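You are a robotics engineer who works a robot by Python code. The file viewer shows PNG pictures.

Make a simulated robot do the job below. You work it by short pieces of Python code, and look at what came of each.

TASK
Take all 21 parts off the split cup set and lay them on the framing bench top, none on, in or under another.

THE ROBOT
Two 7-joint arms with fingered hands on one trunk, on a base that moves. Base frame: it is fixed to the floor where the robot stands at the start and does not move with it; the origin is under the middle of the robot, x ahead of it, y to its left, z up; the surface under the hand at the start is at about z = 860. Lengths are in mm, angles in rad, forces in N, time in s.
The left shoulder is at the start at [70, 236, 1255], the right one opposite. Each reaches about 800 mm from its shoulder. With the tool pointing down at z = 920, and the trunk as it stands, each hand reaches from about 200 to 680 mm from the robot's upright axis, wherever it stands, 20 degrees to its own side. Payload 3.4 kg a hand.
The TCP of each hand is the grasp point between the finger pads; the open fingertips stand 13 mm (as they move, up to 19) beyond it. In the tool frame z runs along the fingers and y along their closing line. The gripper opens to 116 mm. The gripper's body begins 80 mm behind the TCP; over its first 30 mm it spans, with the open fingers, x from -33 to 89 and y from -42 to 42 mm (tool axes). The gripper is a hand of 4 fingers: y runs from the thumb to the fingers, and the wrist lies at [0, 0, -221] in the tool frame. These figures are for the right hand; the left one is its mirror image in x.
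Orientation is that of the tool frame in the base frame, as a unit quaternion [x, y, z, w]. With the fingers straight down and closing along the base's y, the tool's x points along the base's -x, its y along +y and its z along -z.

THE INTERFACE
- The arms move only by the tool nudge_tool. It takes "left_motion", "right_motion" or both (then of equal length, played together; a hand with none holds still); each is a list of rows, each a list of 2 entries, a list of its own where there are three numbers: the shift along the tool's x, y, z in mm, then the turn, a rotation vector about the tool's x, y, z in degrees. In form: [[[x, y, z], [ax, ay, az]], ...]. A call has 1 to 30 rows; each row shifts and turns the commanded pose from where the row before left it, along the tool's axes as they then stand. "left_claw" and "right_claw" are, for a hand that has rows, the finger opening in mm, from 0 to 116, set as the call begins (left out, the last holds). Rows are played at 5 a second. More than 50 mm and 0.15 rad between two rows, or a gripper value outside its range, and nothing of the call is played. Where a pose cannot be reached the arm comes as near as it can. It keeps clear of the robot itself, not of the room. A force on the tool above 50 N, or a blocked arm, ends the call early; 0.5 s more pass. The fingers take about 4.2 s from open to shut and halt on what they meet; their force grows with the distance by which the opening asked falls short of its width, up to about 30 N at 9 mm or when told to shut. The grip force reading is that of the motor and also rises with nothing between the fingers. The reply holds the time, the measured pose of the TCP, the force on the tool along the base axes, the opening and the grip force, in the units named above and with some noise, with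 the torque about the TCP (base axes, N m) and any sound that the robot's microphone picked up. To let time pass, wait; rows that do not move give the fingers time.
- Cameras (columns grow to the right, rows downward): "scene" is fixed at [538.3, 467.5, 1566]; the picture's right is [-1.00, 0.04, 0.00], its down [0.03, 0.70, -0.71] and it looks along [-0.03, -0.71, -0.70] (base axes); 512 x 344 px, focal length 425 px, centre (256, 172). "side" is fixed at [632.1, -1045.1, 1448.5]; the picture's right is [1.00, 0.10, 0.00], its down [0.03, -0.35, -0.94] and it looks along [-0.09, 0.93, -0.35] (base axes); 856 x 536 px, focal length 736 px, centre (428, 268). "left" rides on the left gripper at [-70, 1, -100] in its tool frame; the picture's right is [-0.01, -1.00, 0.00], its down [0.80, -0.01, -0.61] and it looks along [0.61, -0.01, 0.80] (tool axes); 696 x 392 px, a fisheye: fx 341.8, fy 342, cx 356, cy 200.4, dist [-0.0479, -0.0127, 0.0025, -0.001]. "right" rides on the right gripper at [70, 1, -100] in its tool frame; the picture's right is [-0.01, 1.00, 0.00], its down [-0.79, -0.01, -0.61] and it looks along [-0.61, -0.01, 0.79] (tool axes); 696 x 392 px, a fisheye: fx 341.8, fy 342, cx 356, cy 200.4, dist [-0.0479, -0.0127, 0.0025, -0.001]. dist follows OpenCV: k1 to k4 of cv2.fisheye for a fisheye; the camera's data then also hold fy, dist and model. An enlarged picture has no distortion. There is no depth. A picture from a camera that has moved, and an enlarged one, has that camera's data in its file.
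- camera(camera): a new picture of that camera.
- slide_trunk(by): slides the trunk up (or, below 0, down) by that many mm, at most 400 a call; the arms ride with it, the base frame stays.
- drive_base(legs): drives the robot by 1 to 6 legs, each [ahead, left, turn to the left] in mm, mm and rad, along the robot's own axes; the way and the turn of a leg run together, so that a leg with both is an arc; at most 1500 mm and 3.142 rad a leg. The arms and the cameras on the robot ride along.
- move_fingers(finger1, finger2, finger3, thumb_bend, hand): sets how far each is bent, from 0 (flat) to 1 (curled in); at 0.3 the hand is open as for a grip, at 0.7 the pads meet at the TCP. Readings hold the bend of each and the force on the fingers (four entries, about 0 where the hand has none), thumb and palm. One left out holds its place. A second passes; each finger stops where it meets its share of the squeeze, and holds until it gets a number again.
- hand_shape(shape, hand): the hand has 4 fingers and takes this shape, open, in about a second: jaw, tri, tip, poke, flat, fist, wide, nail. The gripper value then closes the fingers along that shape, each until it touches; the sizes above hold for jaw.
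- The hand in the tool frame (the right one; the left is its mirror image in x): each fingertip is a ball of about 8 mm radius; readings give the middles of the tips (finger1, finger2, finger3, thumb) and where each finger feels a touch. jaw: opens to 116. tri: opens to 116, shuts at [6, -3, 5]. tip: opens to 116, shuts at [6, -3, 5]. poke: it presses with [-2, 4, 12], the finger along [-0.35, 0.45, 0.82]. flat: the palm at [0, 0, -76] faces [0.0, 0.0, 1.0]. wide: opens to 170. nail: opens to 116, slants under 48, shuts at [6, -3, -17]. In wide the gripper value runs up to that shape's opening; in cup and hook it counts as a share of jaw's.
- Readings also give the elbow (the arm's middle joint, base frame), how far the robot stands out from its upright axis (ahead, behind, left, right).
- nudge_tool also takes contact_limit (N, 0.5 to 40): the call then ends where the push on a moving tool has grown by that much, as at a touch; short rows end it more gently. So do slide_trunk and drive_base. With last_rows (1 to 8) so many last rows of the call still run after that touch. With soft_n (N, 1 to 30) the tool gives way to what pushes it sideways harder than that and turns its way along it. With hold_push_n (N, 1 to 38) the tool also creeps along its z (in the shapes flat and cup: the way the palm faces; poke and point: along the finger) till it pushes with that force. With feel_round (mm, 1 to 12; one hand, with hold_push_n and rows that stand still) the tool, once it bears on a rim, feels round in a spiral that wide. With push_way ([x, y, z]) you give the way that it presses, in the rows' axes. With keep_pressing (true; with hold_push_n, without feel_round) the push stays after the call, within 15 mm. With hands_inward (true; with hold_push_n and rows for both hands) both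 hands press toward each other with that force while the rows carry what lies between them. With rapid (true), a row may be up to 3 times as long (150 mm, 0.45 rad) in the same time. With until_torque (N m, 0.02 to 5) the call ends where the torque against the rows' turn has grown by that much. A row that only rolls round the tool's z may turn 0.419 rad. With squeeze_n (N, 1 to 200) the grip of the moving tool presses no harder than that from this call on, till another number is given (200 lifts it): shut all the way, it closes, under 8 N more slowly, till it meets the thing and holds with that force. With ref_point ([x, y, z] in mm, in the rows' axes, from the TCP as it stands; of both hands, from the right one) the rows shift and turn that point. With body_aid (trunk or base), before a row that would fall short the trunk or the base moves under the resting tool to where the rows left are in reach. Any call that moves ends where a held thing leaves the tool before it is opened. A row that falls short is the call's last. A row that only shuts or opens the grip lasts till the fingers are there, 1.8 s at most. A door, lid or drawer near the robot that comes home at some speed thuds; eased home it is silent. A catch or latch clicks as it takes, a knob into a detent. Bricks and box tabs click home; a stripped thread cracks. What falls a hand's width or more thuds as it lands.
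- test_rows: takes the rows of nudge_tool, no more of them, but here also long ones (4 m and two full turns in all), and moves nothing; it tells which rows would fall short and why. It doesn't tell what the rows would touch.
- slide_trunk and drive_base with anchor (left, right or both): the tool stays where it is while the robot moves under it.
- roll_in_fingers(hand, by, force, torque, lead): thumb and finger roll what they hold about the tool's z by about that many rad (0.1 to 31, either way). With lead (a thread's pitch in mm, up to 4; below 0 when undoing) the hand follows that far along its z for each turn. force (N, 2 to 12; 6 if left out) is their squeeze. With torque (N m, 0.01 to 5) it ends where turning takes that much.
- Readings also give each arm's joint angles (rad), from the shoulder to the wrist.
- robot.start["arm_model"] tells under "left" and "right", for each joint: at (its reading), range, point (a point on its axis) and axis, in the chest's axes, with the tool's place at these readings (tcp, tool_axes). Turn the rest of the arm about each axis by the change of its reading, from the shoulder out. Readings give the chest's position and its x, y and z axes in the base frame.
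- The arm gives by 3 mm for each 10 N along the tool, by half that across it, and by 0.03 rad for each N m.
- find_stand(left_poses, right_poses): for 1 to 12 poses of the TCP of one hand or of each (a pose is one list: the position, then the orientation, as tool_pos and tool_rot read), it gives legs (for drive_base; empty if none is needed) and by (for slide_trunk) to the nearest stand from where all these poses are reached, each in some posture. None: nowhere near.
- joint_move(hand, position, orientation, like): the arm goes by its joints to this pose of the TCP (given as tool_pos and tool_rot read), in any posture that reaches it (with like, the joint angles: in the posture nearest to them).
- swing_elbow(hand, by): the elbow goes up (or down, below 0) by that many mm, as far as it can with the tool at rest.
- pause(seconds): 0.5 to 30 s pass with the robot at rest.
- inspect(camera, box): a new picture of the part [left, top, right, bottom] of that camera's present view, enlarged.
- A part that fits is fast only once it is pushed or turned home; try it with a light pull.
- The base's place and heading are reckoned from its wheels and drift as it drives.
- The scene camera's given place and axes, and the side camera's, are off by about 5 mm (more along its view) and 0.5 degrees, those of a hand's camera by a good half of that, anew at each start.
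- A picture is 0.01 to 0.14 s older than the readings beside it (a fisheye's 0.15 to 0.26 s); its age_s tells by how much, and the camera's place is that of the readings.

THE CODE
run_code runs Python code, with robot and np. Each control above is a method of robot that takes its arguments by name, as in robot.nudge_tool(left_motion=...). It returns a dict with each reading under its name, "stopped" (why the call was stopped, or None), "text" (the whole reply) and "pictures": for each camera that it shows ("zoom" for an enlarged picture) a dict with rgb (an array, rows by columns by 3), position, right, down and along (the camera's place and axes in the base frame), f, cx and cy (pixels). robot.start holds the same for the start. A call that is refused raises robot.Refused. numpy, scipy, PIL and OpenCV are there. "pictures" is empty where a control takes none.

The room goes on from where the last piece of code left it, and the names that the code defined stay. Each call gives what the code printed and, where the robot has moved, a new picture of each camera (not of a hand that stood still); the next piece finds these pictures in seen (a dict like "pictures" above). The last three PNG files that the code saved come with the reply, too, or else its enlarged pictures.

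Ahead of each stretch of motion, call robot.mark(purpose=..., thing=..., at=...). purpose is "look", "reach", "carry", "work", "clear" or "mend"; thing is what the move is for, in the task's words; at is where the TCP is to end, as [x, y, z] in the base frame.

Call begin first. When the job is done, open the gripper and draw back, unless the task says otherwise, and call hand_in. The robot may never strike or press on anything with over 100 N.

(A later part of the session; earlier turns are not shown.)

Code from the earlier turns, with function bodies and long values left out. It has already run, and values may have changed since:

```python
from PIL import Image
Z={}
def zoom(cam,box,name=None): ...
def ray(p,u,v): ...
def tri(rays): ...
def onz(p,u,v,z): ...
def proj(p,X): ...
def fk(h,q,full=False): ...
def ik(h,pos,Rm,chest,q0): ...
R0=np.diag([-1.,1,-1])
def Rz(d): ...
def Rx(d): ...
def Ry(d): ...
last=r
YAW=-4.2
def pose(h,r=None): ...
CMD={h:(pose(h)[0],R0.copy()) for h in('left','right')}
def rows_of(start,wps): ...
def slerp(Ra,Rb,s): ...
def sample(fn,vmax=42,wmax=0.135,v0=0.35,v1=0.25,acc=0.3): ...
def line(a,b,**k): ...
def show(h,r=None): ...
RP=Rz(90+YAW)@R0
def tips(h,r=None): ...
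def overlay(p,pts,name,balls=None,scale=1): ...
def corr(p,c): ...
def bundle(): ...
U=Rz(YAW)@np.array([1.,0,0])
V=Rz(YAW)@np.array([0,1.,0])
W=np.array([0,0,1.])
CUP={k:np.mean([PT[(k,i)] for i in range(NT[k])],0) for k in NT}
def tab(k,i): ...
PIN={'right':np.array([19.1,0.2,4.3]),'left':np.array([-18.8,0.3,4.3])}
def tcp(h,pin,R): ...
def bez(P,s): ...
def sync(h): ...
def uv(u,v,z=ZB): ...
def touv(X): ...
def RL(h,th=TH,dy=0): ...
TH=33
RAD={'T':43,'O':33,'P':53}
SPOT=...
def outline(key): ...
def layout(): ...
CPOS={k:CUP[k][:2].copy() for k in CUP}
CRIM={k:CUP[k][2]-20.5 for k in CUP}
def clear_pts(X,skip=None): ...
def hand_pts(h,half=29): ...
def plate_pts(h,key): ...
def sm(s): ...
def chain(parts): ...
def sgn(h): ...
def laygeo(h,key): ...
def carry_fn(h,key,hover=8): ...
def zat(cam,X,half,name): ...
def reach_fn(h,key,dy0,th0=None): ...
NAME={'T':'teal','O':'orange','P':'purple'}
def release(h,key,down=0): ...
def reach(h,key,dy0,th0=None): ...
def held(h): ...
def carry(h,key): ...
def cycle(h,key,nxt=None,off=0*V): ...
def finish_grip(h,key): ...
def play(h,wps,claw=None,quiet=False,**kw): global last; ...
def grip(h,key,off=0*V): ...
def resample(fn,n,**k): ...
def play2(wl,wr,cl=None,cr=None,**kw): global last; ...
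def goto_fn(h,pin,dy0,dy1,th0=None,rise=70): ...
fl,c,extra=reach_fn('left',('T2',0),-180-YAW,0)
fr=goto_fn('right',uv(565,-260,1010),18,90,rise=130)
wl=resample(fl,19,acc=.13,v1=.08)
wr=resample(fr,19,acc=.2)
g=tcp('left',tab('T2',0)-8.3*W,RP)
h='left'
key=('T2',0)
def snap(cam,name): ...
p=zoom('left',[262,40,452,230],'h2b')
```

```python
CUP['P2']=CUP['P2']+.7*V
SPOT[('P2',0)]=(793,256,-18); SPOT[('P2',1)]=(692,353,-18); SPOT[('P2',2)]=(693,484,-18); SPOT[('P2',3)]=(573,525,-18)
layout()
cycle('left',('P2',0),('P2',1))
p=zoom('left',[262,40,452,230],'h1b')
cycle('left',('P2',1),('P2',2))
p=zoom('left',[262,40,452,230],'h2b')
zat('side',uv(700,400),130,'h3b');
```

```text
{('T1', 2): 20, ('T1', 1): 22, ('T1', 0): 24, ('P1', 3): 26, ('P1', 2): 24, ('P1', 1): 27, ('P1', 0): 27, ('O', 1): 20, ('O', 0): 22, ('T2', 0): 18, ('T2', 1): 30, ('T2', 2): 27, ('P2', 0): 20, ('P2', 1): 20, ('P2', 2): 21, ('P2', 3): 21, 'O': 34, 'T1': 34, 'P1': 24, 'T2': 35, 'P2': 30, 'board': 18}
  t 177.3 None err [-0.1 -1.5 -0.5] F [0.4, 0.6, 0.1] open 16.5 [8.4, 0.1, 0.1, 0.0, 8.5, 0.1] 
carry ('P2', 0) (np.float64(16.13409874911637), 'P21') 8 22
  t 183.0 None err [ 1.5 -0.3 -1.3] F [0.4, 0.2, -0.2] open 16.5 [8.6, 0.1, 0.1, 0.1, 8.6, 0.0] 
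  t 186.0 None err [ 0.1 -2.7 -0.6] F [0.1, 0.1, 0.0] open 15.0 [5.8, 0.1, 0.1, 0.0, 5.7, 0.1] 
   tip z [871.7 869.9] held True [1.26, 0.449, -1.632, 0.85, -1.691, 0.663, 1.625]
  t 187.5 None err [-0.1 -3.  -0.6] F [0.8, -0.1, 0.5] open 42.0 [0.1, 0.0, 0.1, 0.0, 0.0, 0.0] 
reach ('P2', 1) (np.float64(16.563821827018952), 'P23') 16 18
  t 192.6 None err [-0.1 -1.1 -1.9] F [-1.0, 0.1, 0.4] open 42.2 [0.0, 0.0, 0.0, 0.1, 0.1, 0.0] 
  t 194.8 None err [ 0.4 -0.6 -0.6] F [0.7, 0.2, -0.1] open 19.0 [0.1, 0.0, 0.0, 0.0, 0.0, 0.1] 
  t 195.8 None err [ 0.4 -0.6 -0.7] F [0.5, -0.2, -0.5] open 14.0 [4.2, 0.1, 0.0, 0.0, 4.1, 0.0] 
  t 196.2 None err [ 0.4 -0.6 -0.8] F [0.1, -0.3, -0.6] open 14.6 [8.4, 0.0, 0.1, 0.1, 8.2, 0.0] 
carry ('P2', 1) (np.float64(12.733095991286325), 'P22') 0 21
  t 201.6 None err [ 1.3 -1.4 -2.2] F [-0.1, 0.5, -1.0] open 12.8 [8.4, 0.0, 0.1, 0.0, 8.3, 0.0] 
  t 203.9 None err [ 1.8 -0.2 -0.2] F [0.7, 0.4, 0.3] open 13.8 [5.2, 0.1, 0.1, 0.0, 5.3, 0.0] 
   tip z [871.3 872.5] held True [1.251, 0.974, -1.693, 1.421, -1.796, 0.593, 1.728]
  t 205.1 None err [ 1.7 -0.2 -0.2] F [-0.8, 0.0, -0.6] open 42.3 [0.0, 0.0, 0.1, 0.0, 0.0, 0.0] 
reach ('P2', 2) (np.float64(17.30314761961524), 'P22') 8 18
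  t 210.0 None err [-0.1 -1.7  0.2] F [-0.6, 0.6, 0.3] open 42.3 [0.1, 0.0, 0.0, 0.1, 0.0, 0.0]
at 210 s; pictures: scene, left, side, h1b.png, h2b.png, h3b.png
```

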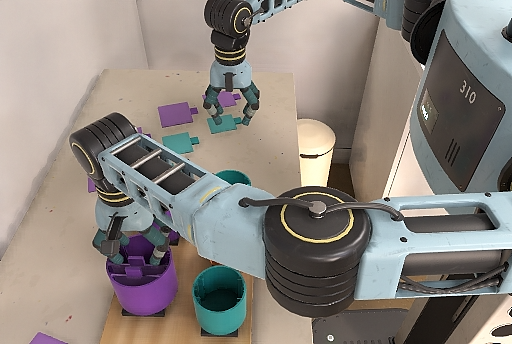

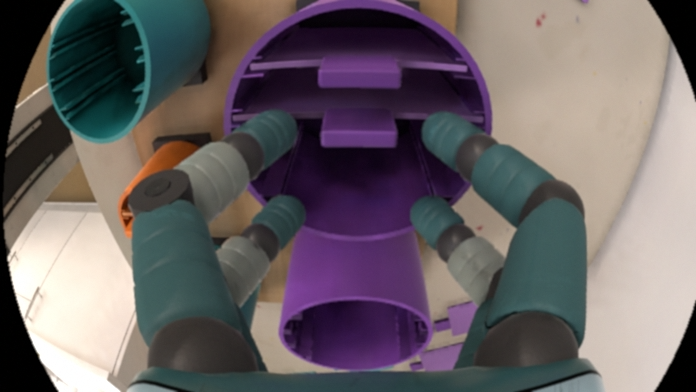

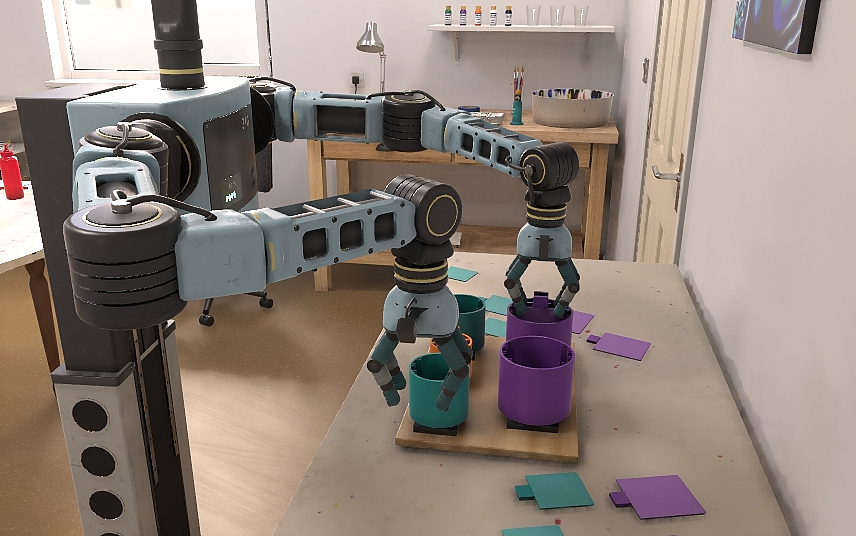

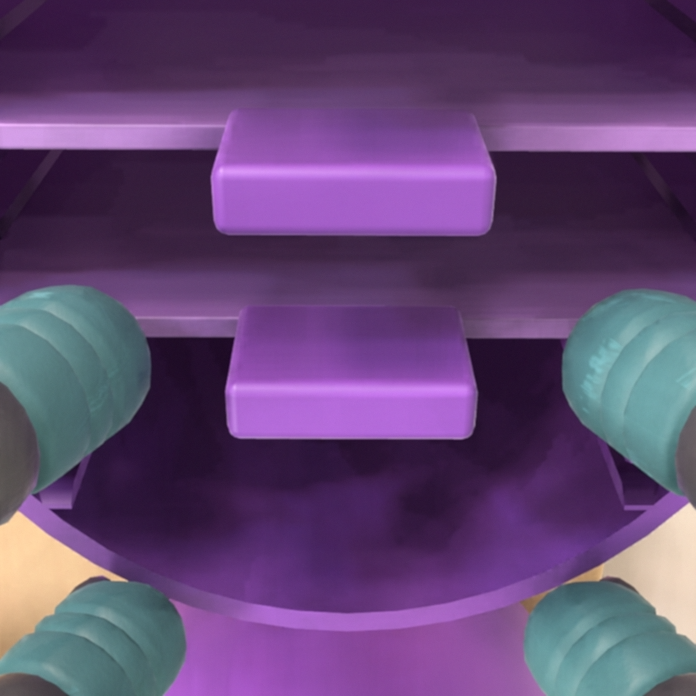

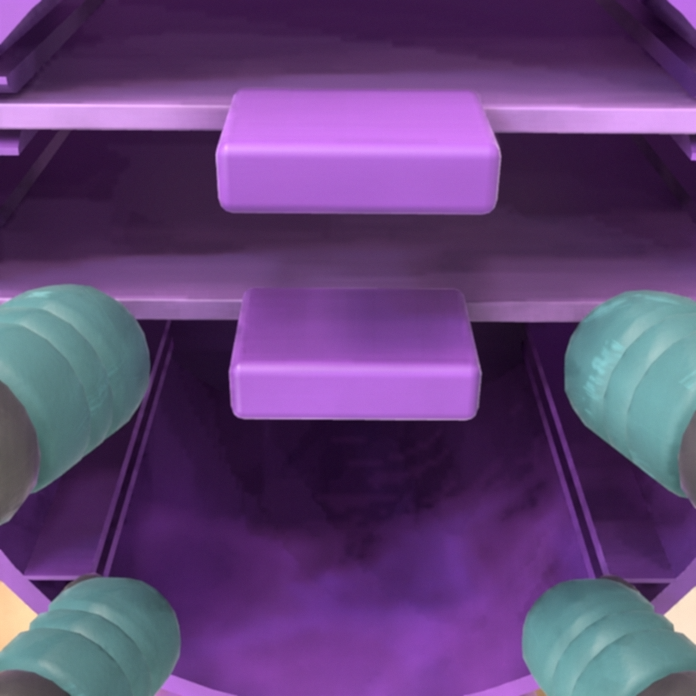

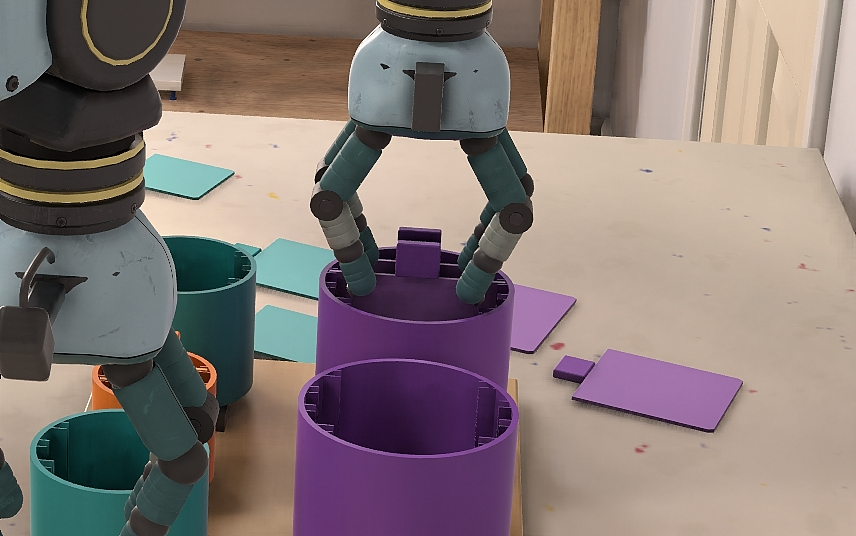

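```python
CUP['P2']=CUP['P2']-.5*V
cycle('left',('P2',2),('P2',3))
cycle('left',('P2',3))
CUP['O']=CUP['O']+.4*V
fr,c,extra=reach_fn('right',('O',1),90,0); print(c,extra); assert c[0]>10
fl=goto_fn('left',uv(565,330,1010),-18,-90,rise=130)
wl=resample(fl,16,acc=.2); wr=resample(fr,16,acc=.13,v1=.08)
t=robot.test_rows(left_motion=rows_of(CMD['left'],wl),right_motion=rows_of(CMD['right'],wr))['text']; assert t.startswith('every'),t
robot.mark(purpose='reach',thing='orange divider',at=wr[-1][0].tolist())
play2(wl,wr,96,42)
p=zoom('right',[270,40,460,230],'h1b')
zat('side',uv(680,420),130,'h3b');
```

```text
t 213.7 None err [ 0.6 -0.6  0.1] F [0.3, 1.0, 0.2] open 12.1 [9.1, 0.0, 0.1, 0.0, 9.1, 0.0] 
carry ('P2', 2) (np.float64(12.34848591806604), 'P23') 0 22
  t 219.5 None err [ 1.7  0.5 -1. ] F [-0.7, -1.0, 0.1] open 10.3 [9.0, 0.1, 0.0, 0.0, 8.9, 0.0] 
  t 221.9 None err [ 0.5  0.4 -0.9] F [0.4, -0.1, 0.4] open 10.7 [5.8, 0.1, 0.0, 0.0, 5.9, 0.1] 
   tip z [870.3 869.8] held True [1.129, 1.014, -1.496, 1.044, -1.309, 0.672, 1.018]
  t 223.1 None err [ 0.6  0.  -1. ] F [-0.4, 0.0, 1.0] open 41.8 [0.1, 0.0, 0.0, 0.1, 0.1, 0.0] 
reach ('P2', 3) (np.float64(15.776524952398281), 'P23') 0 18
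  t 228.0 None err [ 0.5 -1.4 -0.3] F [-0.7, -0.4, 0.3] open 41.8 [0.0, 0.0, 0.1, 0.0, 0.1, 0.0] 
  t 230.2 None err [ 0.6 -0.1 -1.7] F [0.4, -0.1, 0.5] open 11.8 [9.0, 0.0, 0.0, 0.0, 9.3, 0.0] 
carry ('P2', 3) (np.float64(17.049177086867303), 'P2') 0 22
  t 236.1 None err [ 2.5  0.5 -0.1] F [0.2, -0.2, 0.3] open 10.3 [9.3, 0.1, 0.0, 0.0, 9.4, 0.1] 
  t 238.7 None err [ 0.4  0.4 -0.2] F [0.1, -1.0, -0.5] open 11.0 [5.9, 0.0, 0.1, 0.0, 6.0, 0.0] 
   tip z [870.9 870.1] held True [1.107, 1.442, -1.63, 1.471, -1.197, 0.532, 0.934]
  t 240.0 None err [ 0.5  0.6 -0.4] F [0.4, 0.6, 0.4] open 41.0 [0.0, 0.1, 0.1, 0.0, 0.1, 0.1] 
(np.float64(15.958467764324828), 'O1') 0
t 244.6 stop None pos [587.0, 270.7, 1014.5] err [0.4 1.7 0.2] aerr [-0.1 -0.1 -0.1] F [-0.3, -0.5, 1.2] open 97.6 grip 0.0 [0.1, 0.1, 0.1, 0.0, 0.0, 0.0]
    ["left joints allow a turn about the tool's z of: [3.665, -2.269]", "right joints allow a turn about the tool's z of: [1.571, -4.363]"]
t 244.6 stop None pos [565.8, 24.3, 961.6] err [ 1.3  0.6 -0.5] aerr [-0.2  0.2 -0.1] F [0.5, 0.0, -0.5] open 41.6 grip 0.0 [0.0, 0.0, 0.0, 0.0, 0.0, 0.0]
    ["left joints allow a turn about the tool's z of: [3.665, -2.269]", "right joints allow a turn about the tool's z of: [1.571, -4.363]"]
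at 245 s; pictures: scene, right, left, side, h1b.png, h3b.png
```

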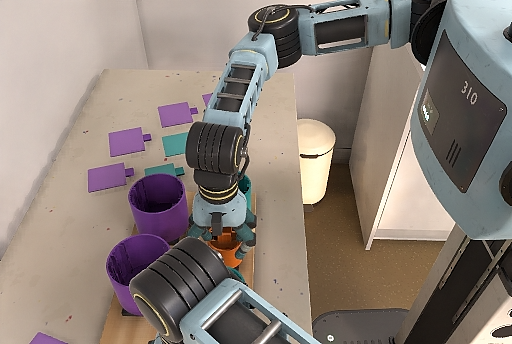

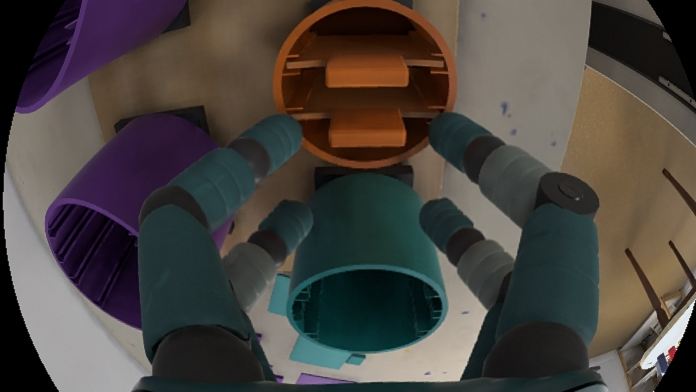

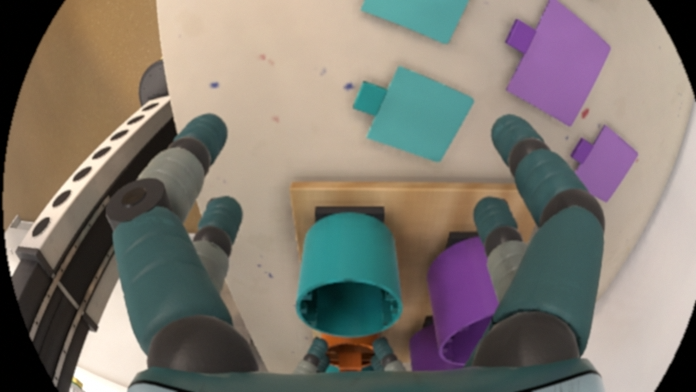

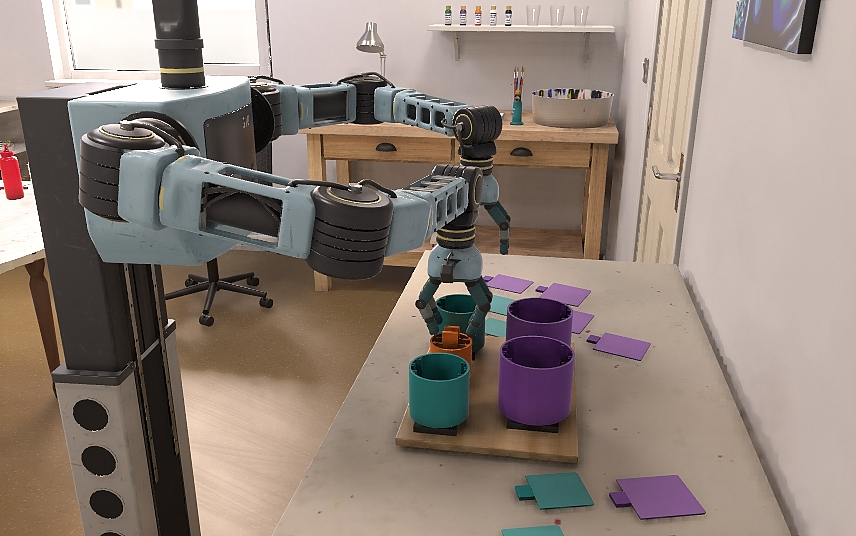

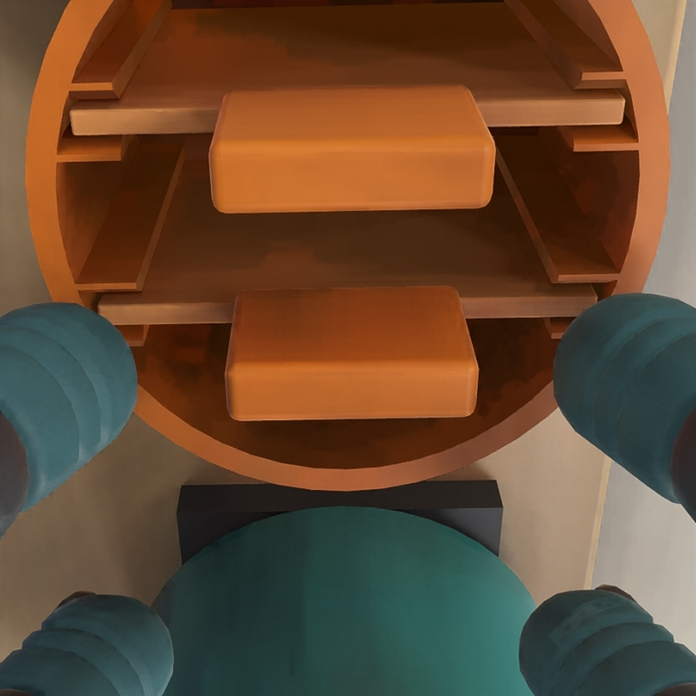

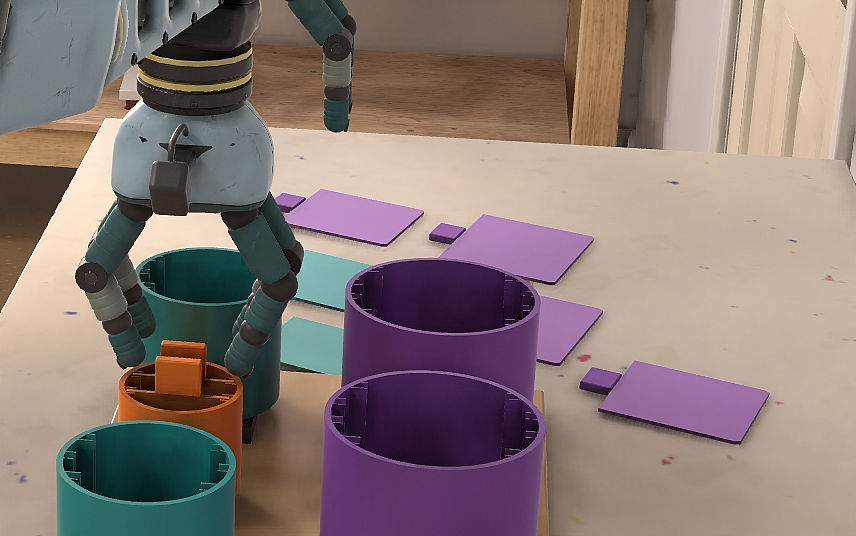

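```python
CUP['O']=CUP['O']-.6*V+.4*U
cycle('right',('O',1),('O',0))
p=zoom('right',[270,40,460,230],'h1b')
cycle('right',('O',0))
zat('side',uv(561,-79,890),45,'h2b');
```

```text
t 246.8 None err [ 0.3  0.  -0.1] F [-0.4, 0.2, 0.9] open 14.4 [8.1, 0.0, 0.0, 0.0, 8.1, 0.0] 
carry ('O', 1) (np.float64(13.026203801738337), 'T1') 32 20
  t 252.1 None err [0.6 0.7 0. ] F [0.3, -0.4, 0.0] open 14.5 [8.5, 0.1, 0.0, 0.0, 8.5, 0.1] 
  t 254.0 None err [-0.  -0.1  0.5] F [0.1, 0.1, 0.7] open 14.3 [5.7, 0.0, 0.0, 0.1, 5.7, 0.1] 
   tip z [872.1 873. ] held True [0.904, 1.288, -1.475, 2.103, -2.443, 0.742, 2.344]
  t 255.2 None err [-0.  -0.2  0.2] F [-0.2, -0.1, 0.6] open 43.0 [0.1, 0.0, 0.1, 0.0, 0.0, 0.1] 
reach ('O', 0) (np.float64(17.10278719861975), 'T1') 56 18
  t 260.1 None err [ 0.1  0.4 -0.9] F [-0.5, 0.6, -0.1] open 43.0 [0.0, 0.0, 0.1, 0.1, 0.0, 0.0] 
  t 264.6 None err [ 0.8 -0.5 -0.7] F [-0.7, -0.2, -0.2] open 14.4 [7.9, 0.0, 0.0, 0.1, 8.0, 0.0] 
carry ('O', 0) (np.float64(13.196662427870537), 'T1') 24 20
  t 269.9 None err [-0.9 -1.6 -0.8] F [-0.4, -0.5, 0.1] open 14.4 [7.9, 0.0, 0.1, 0.1, 7.9, 0.0] 
  t 271.7 None err [-0.5 -0.1  0.8] F [0.9, 1.1, -0.3] open 13.0 [5.4, 0.0, 0.0, 0.0, 5.4, 0.0] 
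   tip z [872.4 872.9] held True [0.84, 1.553, -1.457, 2.053, -2.161, 0.489, 1.991]
  t 272.9 None err [-0.4 -0.4  0.6] F [0.2, -0.6, 0.5] open 42.0 [0.0, 0.1, 0.0, 0.0, 0.0, 0.0]
at 273 s; pictures: scene, right, side, h1b.png, h2b.png
```

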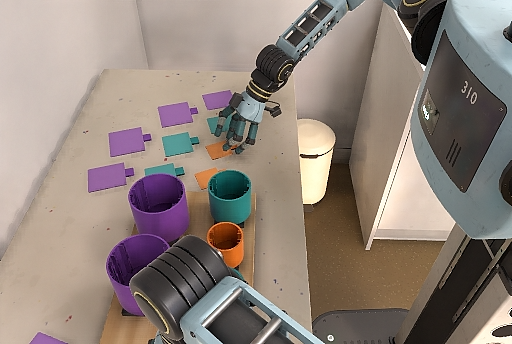

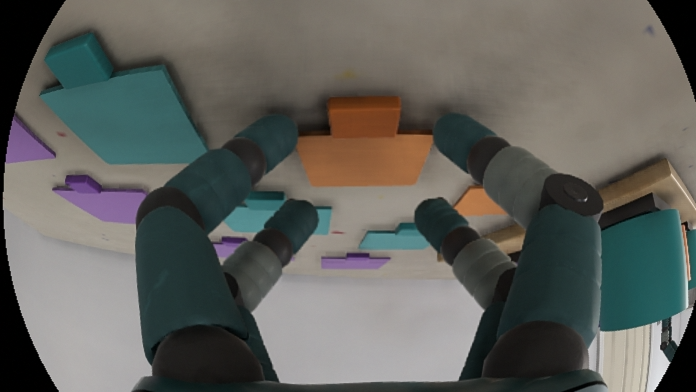

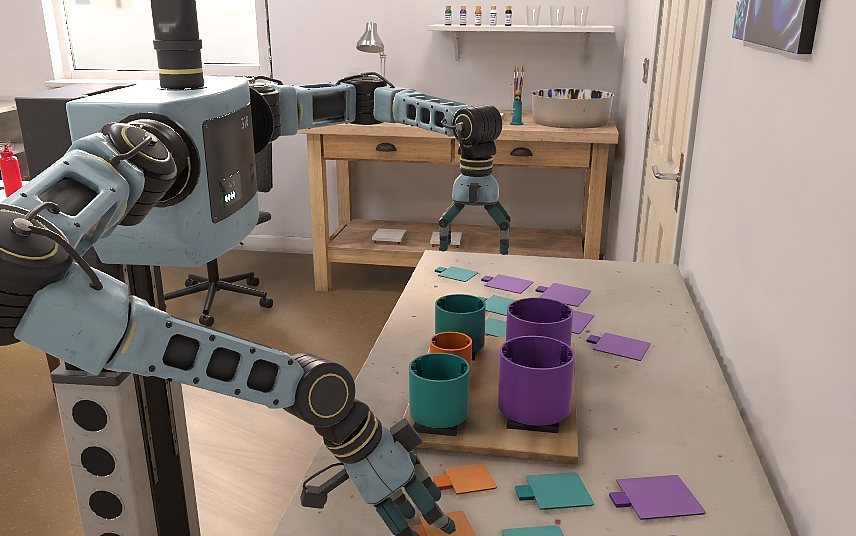

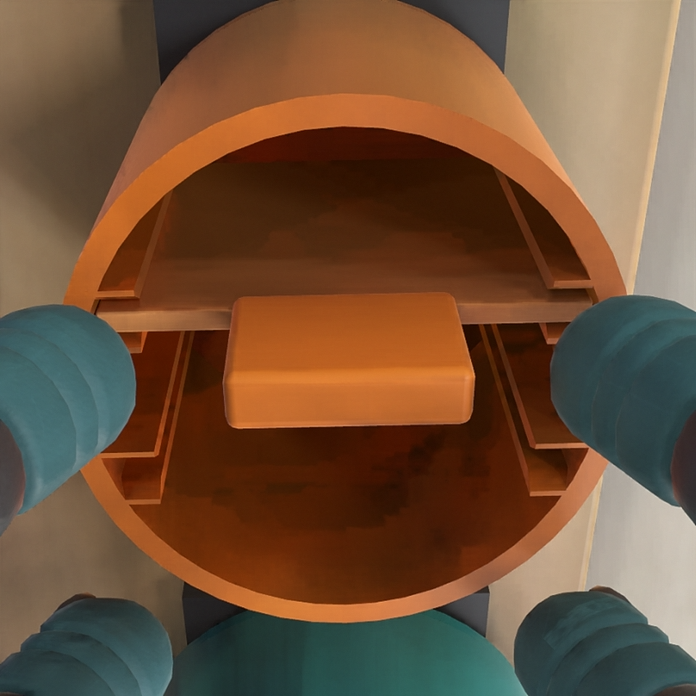

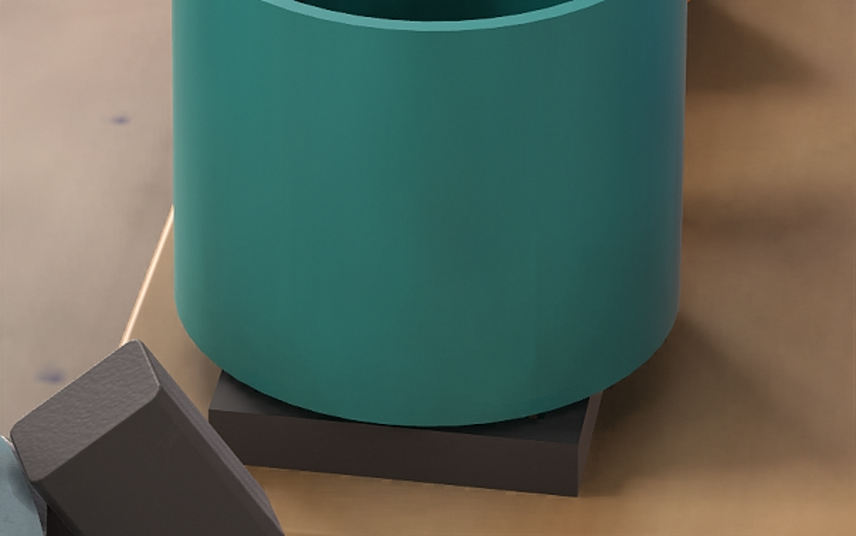

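```python
CSPOT={'T1':(475,-440),'P1':(481,-306),'O':(468,-188),'T2':(475,430),'P2':(481,298)}
layout()
CLAW={'T':98,'O':76,'P':116}; DEP={'T':24,'O':20,'P':26}
def cupg(k): return np.r_[CUP[k][:2],CRIM[k]-DEP[k[0]]+4.5]
def reach_cup_fn(h,k,dy0=None,th0=0,lift0=0):
    dy0=sgn(h)*90 if dy0 is None else dy0
    p00=CMD[h][0]; p0=p00+lift0*W; p3=cupg(k); p2=np.r_[p3[:2],CRIM[k]+16]; half=CLAW[k[0]]/2+8
    for extra in range(0,160,8):
        ctrl=[p0,np.r_[p0[:2],max(p0[2]+15,p2[2]+extra)],p2+(18+extra)*W,p2]
        f1=lambda s,ctrl=ctrl:(bez(ctrl,s),RL(h,th0*(1-sm((s-.03)/.75)),dy0+(sgn(h)*90-dy0)*sm((s-.03)/.85)))
        c=min(clear_pts(w[0]+hand_pts(h,half)@w[1].T) for w in map(f1,np.linspace(.15,.85,45)))
        if c[0]>13: break
    parts=([lambda s:(p00+lift0*s*W,RP)] if lift0 else [])+[f1,lambda s:(p2+(p3-p2)*s,RP)]
    return chain(parts),c,extra
fn,c,extra=reach_cup_fn('right','T1',25,TH); wps=sample(fn,vmax=34,acc=.13,v1=.08); print(c,extra,len(wps)); assert c[0]>10
robot.mark(purpose='reach',thing='teal cup',at=wps[-1][0].tolist())
r=play('right',wps,claw=98); print(r['right_fingertips'])
zat('side',uv(561,-79,930),70,'h2b');
```

```text
{('T1', 2): 20, ('T1', 1): 22, ('T1', 0): 35, ('P1', 3): 26, ('P1', 2): 24, ('P1', 1): 27, ('P1', 0): 27, ('O', 1): 20, ('O', 0): 22, ('T2', 0): 18, ('T2', 1): 31, ('T2', 2): 27, ('P2', 0): 20, ('P2', 1): 20, ('P2', 2): 21, ('P2', 3): 21, 'T1': 38, 'P1': 23, 'O': 33, 'T2': 36, 'P2': 30, 'board': 18}
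(np.float64(15.562716880149756), 'T1') 8 17
  t 277.1 None err [-0.4  0.6  0.1] F [-0.6, -0.2, -0.1] open 98.9 [0.0, 0.1, 0.0, 0.0, 0.0, 0.1] 
[[18.7, 56.7, 4.4], [-18.5, 56.7, 5.1], [-19.0, -57.1, 5.8], [20.0, -57.4, 4.7]]
at 277 s; pictures: scene, right, side, lay.png, h2b.png
```

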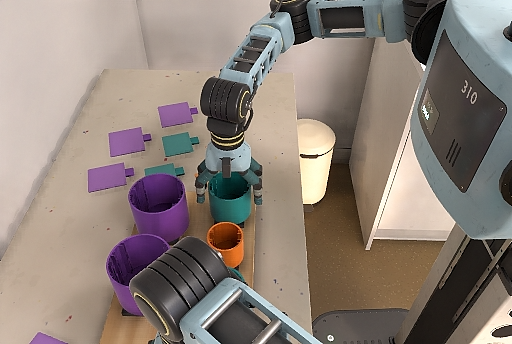

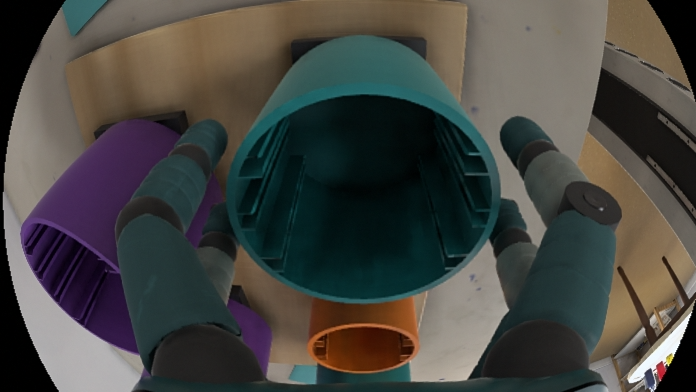

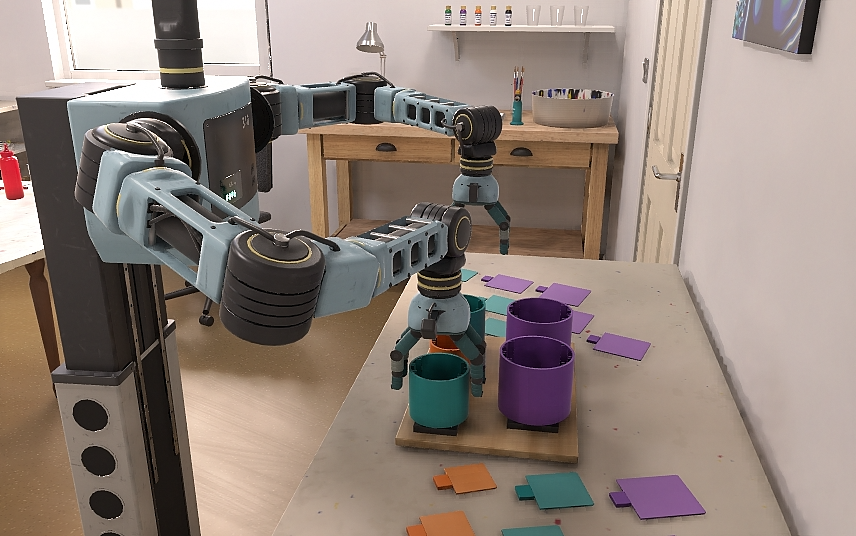

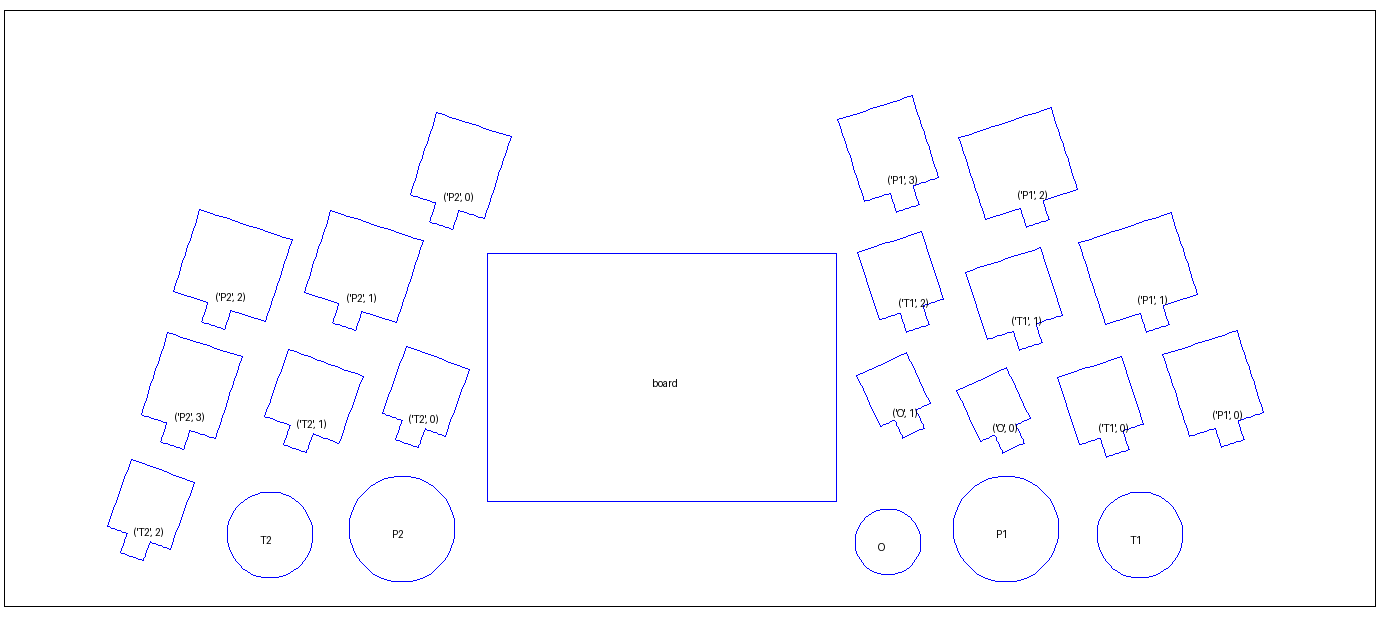

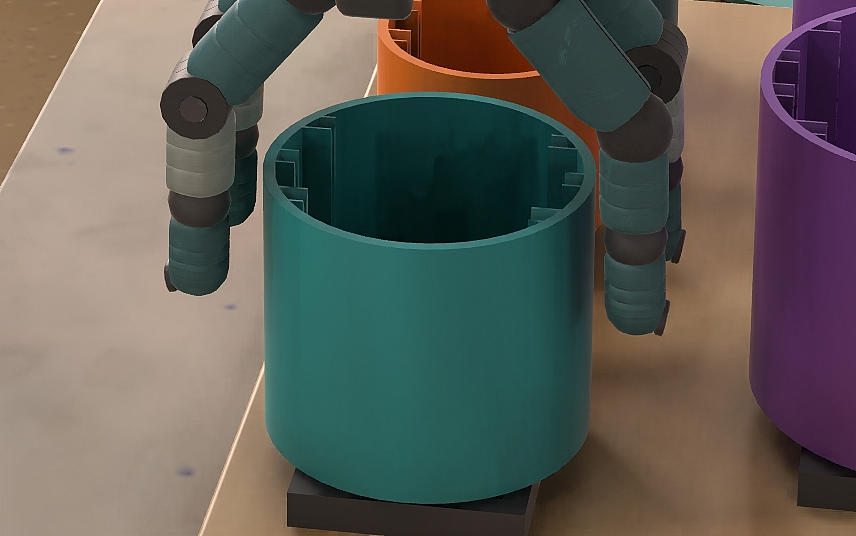

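```python
def grip_cup(h,k,off=0*V):
    g=(CMD[h][0]+off,RP)
    play(h,[g]*7,claw=0,squeeze_n=12)
    for _ in range(3):
        f=last[h+'_finger forces']
        if min(f[0]+f[1],f[2]+f[4])>7: break
        play(h,[g],claw=0,squeeze_n=12)
    f=last[h+'_finger forces']; print(last.get(h+'_touch')); assert min(f[0]+f[1],f[2]+f[4])>5
grip_cup('right','T1')
g=CMD['right'][0]
robot.mark(purpose='carry',thing='teal cup',at=uv(*CSPOT['T1'],g[2]-15).tolist())
r=play('right',[(g+z*W,RP) for z in (2,6,11,16,21,25)],contact_limit=12)
zat('side',uv(561,-79,915),60,'h2b');
```

```text
t 280.7 None err [-0.2  0.5  0. ] F [2.4, 0.0, -0.3] open 71.3 [10.8, 10.1, 11.1, 0.0, 11.3, 0.0] 
[[16.0, 40.4, 4.2], [-16.0, 39.1, 5.3], [-15.9, -39.3, 5.4], [17.7, -38.9, 5.2]]
  t 282.4 None err [-0.7 -0.9 -0.1] F [0.0, -1.0, -0.6] open 71.1 [11.5, 10.3, 10.2, 0.1, 11.1, 0.0]
at 282 s; pictures: scene, right, side, h2b.png
```

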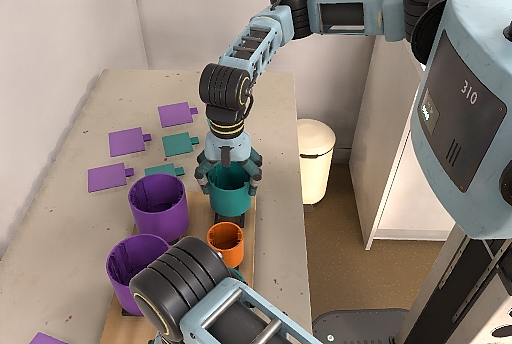

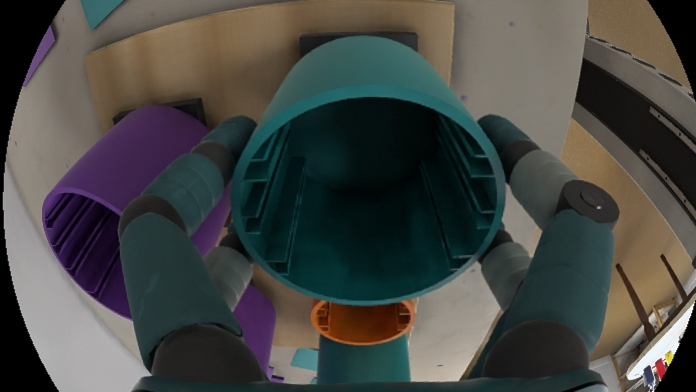

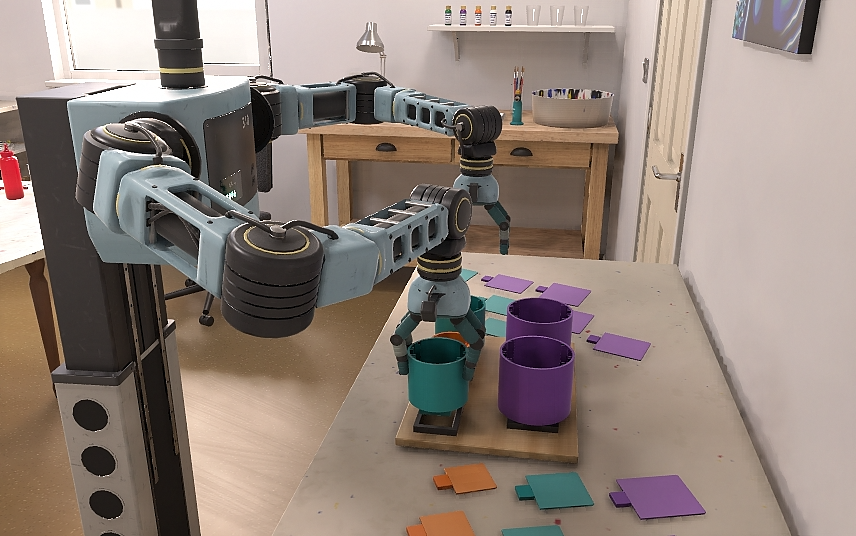

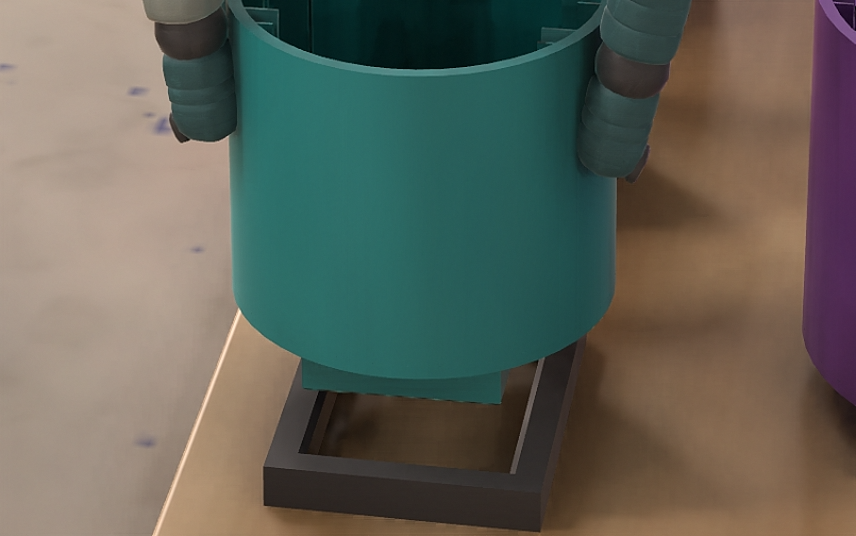

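```python
def cup_pts(k):
    t=np.linspace(0,6.283,36); zg=cupg(k)[2]; r=RAD[k[0]]
    return np.vstack([np.c_[rr*np.cos(t),rr*np.sin(t),0*t+z-zg] for rr,z in ((r*.75,875),(r,885),(r,915),(r,CRIM[k]))])
DROP=15.0
def carry_cup_fn(h,k,hover,via=None,lift=22):
    p0=CMD[h][0]; zg=cupg(k)[2]; p1=np.r_[p0[:2],max(p0[2]+.01,zg+lift)]
    p3=uv(*CSPOT[k],zg-DROP+hover); half=RAD[k[0]]+4
    a=p1-sgn(h)*V*90 if via is None else uv(*via,p1[2])
    for extra in range(0,160,8):
        ctrl=[p1,p1+(12+extra)*W,a+(15+extra)*W,np.r_[p3[:2],p1[2]+10+extra],p3]
        f=lambda s,ctrl=ctrl:(bez(ctrl,s),RP)
        c=min(clear_pts(w[0]+np.vstack([cup_pts(k),hand_pts(h,half)@RP.T]),skip=k) for w in map(f,np.linspace(0,1,60)))
        if c[0]>14: break
    return chain([lambda s:(p0+(p1-p0)*s,RP),f]),c,extra
h='right';k='T1'
fn,c,extra=carry_cup_fn(h,k,5); wps=sample(fn,vmax=34,acc=.15,v0=.2,v1=.1); print(c,extra,len(wps))
t=robot.test_rows(right_motion=rows_of(CMD[h],wps))['text']; assert t.startswith('every'),t
r=play(h,wps); assert not r['stopped']
a=CMD[h][0]; zg=cupg(k)[2]
r=play(h,[(a-z*W,RP) for z in (2,4,5.5,7,8,9)],contact_limit=3)
print(pose(h)[0][2]-zg, r['right_ft_torque'])
zat('scene',uv(*CSPOT[k],900),45,'h2b');
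```

```text
(np.float64(25.010000071000036), 'board') 0 17
  t 287.4 None err [-1.9  1.4 -0.3] F [-1.1, -0.4, 0.0] open 71.8 [11.8, 10.2, 11.4, 0.0, 11.0, 0.0] 
  t 289.2 stopped in row 6 (right hand): the force on the tool changed by as much as was asked; the commanded pose now lies on the row's line, as far along as the tool got err [ 0.4 -0.6  3. ] F [-0.3, -1.0, -0.6] open 71.9 [11.9, 10.2, 11.4, 0.0, 11.0, 0.1] ["stopped in row 6 (right hand): the force on the tool changed by as much as was asked; the commanded pose now lies on the row's line, as far along as the tool got"]
-15.999725935167362 [-0.01, 0.0, -0.02]
at 289 s; pictures: scene, right, side, h2b.png
```

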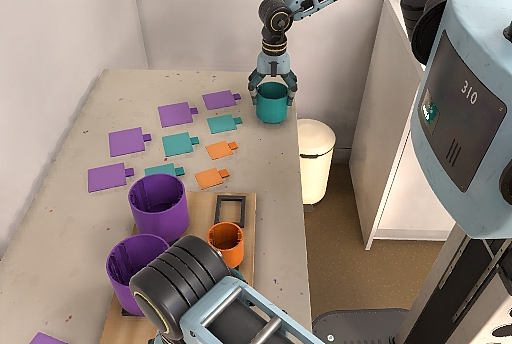

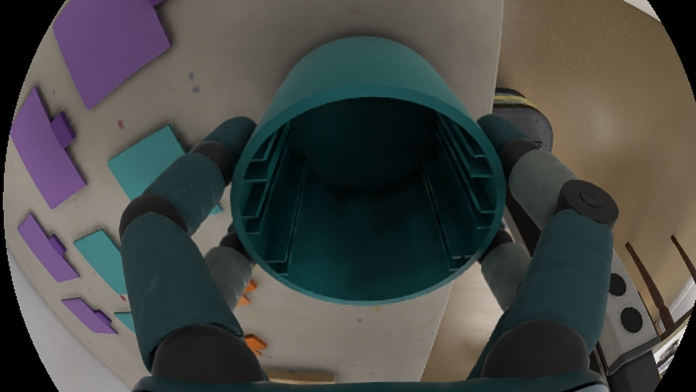

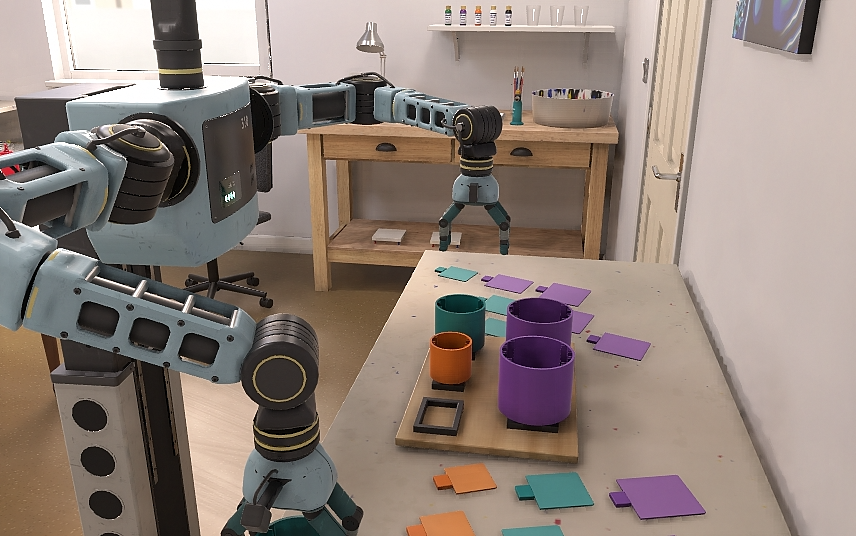

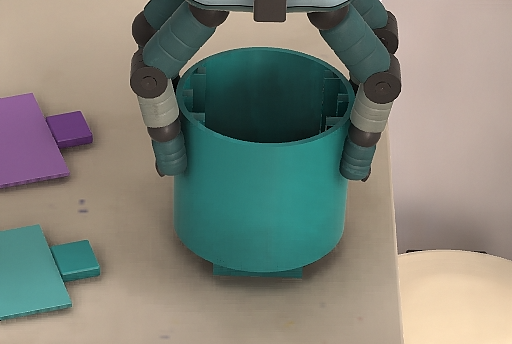

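```python
CMD[h]=(np.r_[a[:2],pose(h)[0][2]+.2],RP); DROP=16.0; DEP['P']=17
def release_cup(h,k):
    robot.mark(purpose='clear',thing=NAME[k[0]]+' cup',at=CMD[h][0].tolist())
    play(h,[CMD[h]],claw=min(116,CLAW[k[0]]+4))
    assert max(last[h+'_finger forces'])<1
    CPOS[k]=uv(*CSPOT[k])[:2]; CRIM[k]-=DROP
def reach_cup(h,k,lift0):
    fn,c,extra=reach_cup_fn(h,k,lift0=lift0); wps=sample(fn,vmax=36,acc=.13,v0=.2,v1=.08); print(c,extra,len(wps)); assert c[0]>10
    t=robot.test_rows(**{h+'_motion':rows_of(CMD[h],wps)})['text']; assert t.startswith('every'),t
    robot.mark(purpose='reach',thing=NAME[k[0]]+' cup',at=wps[-1][0].tolist())
    r=play(h,wps,claw=CLAW[k[0]]); assert not r['stopped']
release_cup('right','T1')
reach_cup('right','P1',38)
zat('side',uv(695,-39,950),70,'h2b');
```

```text
t 290.5 None err [ 0.5 -0.2  0. ] F [-0.5, -0.2, 0.4] open 103.5 [0.0, 0.0, 0.1, 0.0, 0.0, 0.1] 
(np.float64(14.958736671122312), 'P1') 16 21
  t 295.9 None err [ 1.5  0.5 -0.8] F [0.9, 0.3, -0.9] open 116.2 [0.1, 0.0, 0.1, 0.0, 0.0, 0.0]
at 296 s; pictures: scene, right, side, h2b.png
```

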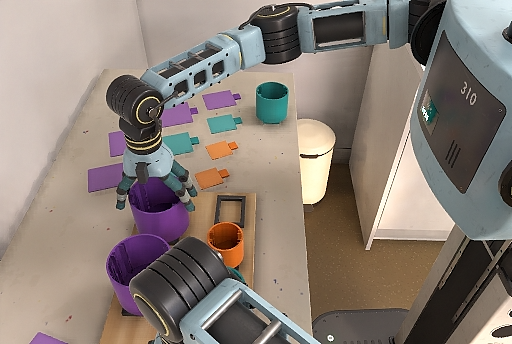

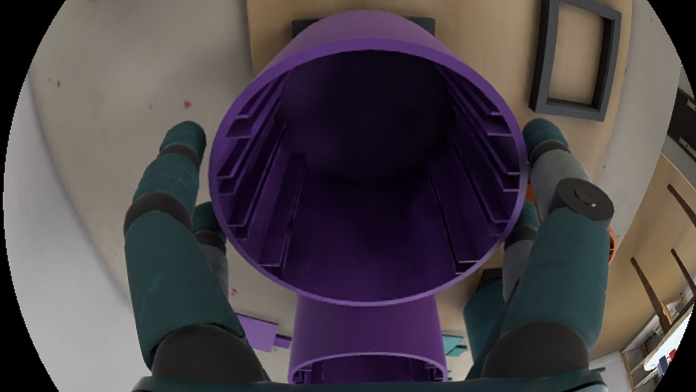

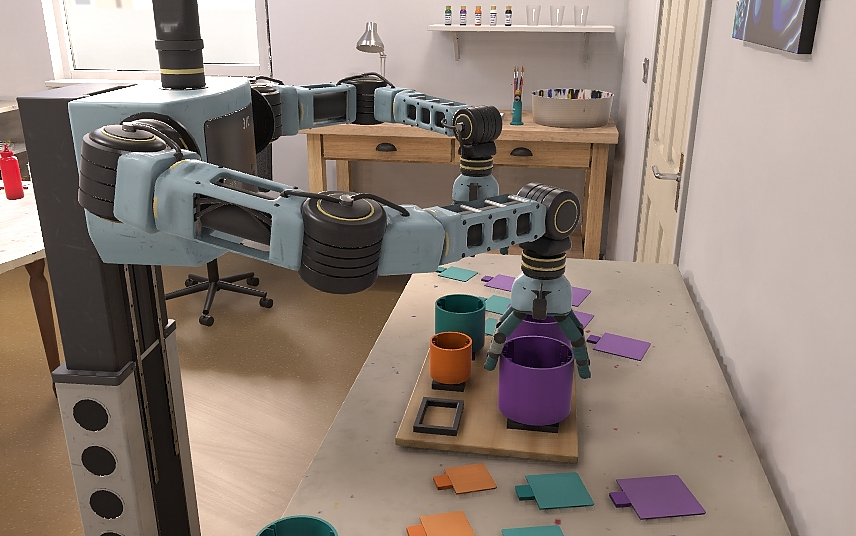

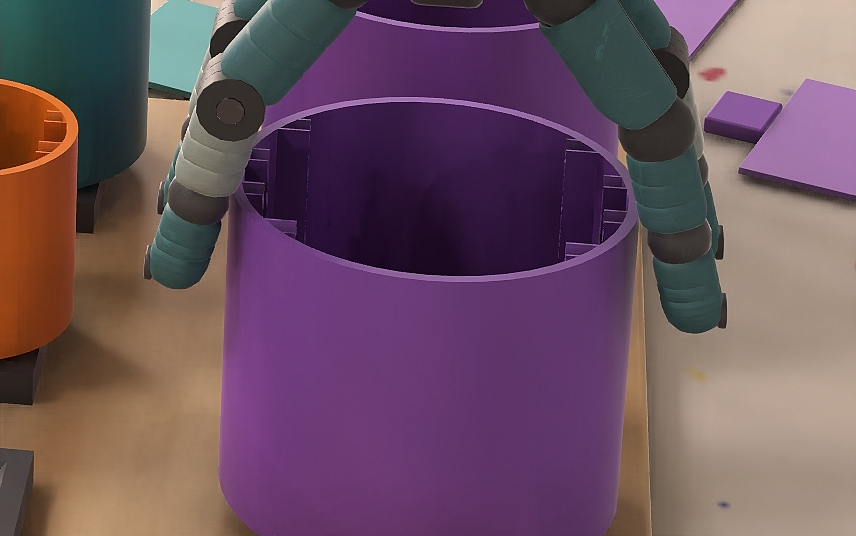

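```python
_clear0=clear_pts
def clear_pts(X,skip=None):
    X=np.atleast_2d(X); q=np.abs((X-uv(633,38,872))@np.array([U,V,W]).T)-[112,160,13]
    return min(_clear0(X,skip),(np.linalg.norm(np.maximum(q,0),axis=1).min(),'frames'))
def carry_cup(h,k,via=None):
    z0=pose(h)[0][2]
    fn,c,extra=carry_cup_fn(h,k,4,via,lift=26); wps=sample(fn,vmax=34,acc=.12,v0=.08,v1=.08); print(c,extra,len(wps)); assert c[0]>12
    t=robot.test_rows(**{h+'_motion':rows_of(CMD[h],wps)})['text']; assert t.startswith('every'),t
    robot.mark(purpose='carry',thing=NAME[k[0]]+' cup',at=(wps[-1][0]-4*W).tolist())
    r=play(h,wps); assert not r['stopped'] and r[h+'_grasp_force']>5
    a=CMD[h][0]
    r=play(h,[(a-z*W,RP) for z in (2,4,5.5,7,8,9)],contact_limit=3)
    print('down by',pose(h)[0][2]-z0); assert r['stopped'] and pose(h)[0][2]-z0<-13
    CMD[h]=(np.r_[a[:2],pose(h)[0][2]+.2],RP)
grip_cup('right','P1',-1.2*U)
carry_cup('right','P1',via=(650,-140))
release_cup('right','P1')
reach_cup('right','O',32)
zat('side',uv(561,35,930),70,'h2b');
```

```text
t 297.3 None err [ 0.1  0.8 -0.2] F [-0.6, -0.2, -0.6] open 102.8 [13.4, 12.8, 13.6, 0.1, 12.3, 0.1] 
[[17.0, 50.2, -13.4], [-16.3, 49.2, -13.9], [-17.0, -50.3, -12.9], [16.1, -50.7, -12.6]]
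(np.float64(16.0), 'frames') 0 19
  t 302.4 None err [ 0.9 -0.8 -1.4] F [-0.4, 0.7, -0.2] open 103.0 [12.9, 12.8, 13.5, 0.1, 14.0, 0.0] 
  t 303.8 stopped in row 4 (right hand): the force on the tool changed by as much as was asked; the commanded pose now lies on the row's line, as far along as the tool got err [-0.2 -0.3  5.2] F [0.1, 0.5, -0.9] open 103.0 [13.0, 12.8, 13.4, 0.1, 14.0, 0.1] ["stopped in row 4 (right hand): the force on the tool changed by as much as was asked; the commanded pose now lies on the row's line, as far along as the tool got"]
down by -15.600000000000023
  t 304.8 None err [-0.2 -0.4  0.2] F [-0.1, -0.3, 0.4] open 116.1 [0.0, 0.0, 0.1, 0.0, 0.0, 0.0] 
(np.float64(13.207332758160533), 'P1') 24 18
  t 306.4 stopped in row 5 (right hand): the held thing left the tool; the commanded pose is now the measured one err [ -92.8 -291.2   57.7] F [0.4, 0.1, -0.4] open 75.5 [0.1, 0.0, 0.0, 0.0, 0.1, 0.1] ['stopped in row 5 (right hand): the held thing left the tool; the commanded pose is now the measured one']
Traceback (most recent call last):
  File "code36", line 19, in <module>
    reach_cup('right','O',32)
    ~~~~~~~~~^^^^^^^^^^^^^^^^
  File "code35", line 12, in reach_cup
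    r=play(h,wps,claw=CLAW[k[0]]); assert not r['stopped']
                                          ^^^^^^^^^^^^^^^^
AssertionError
at 306 s; pictures: scene, right, side
```

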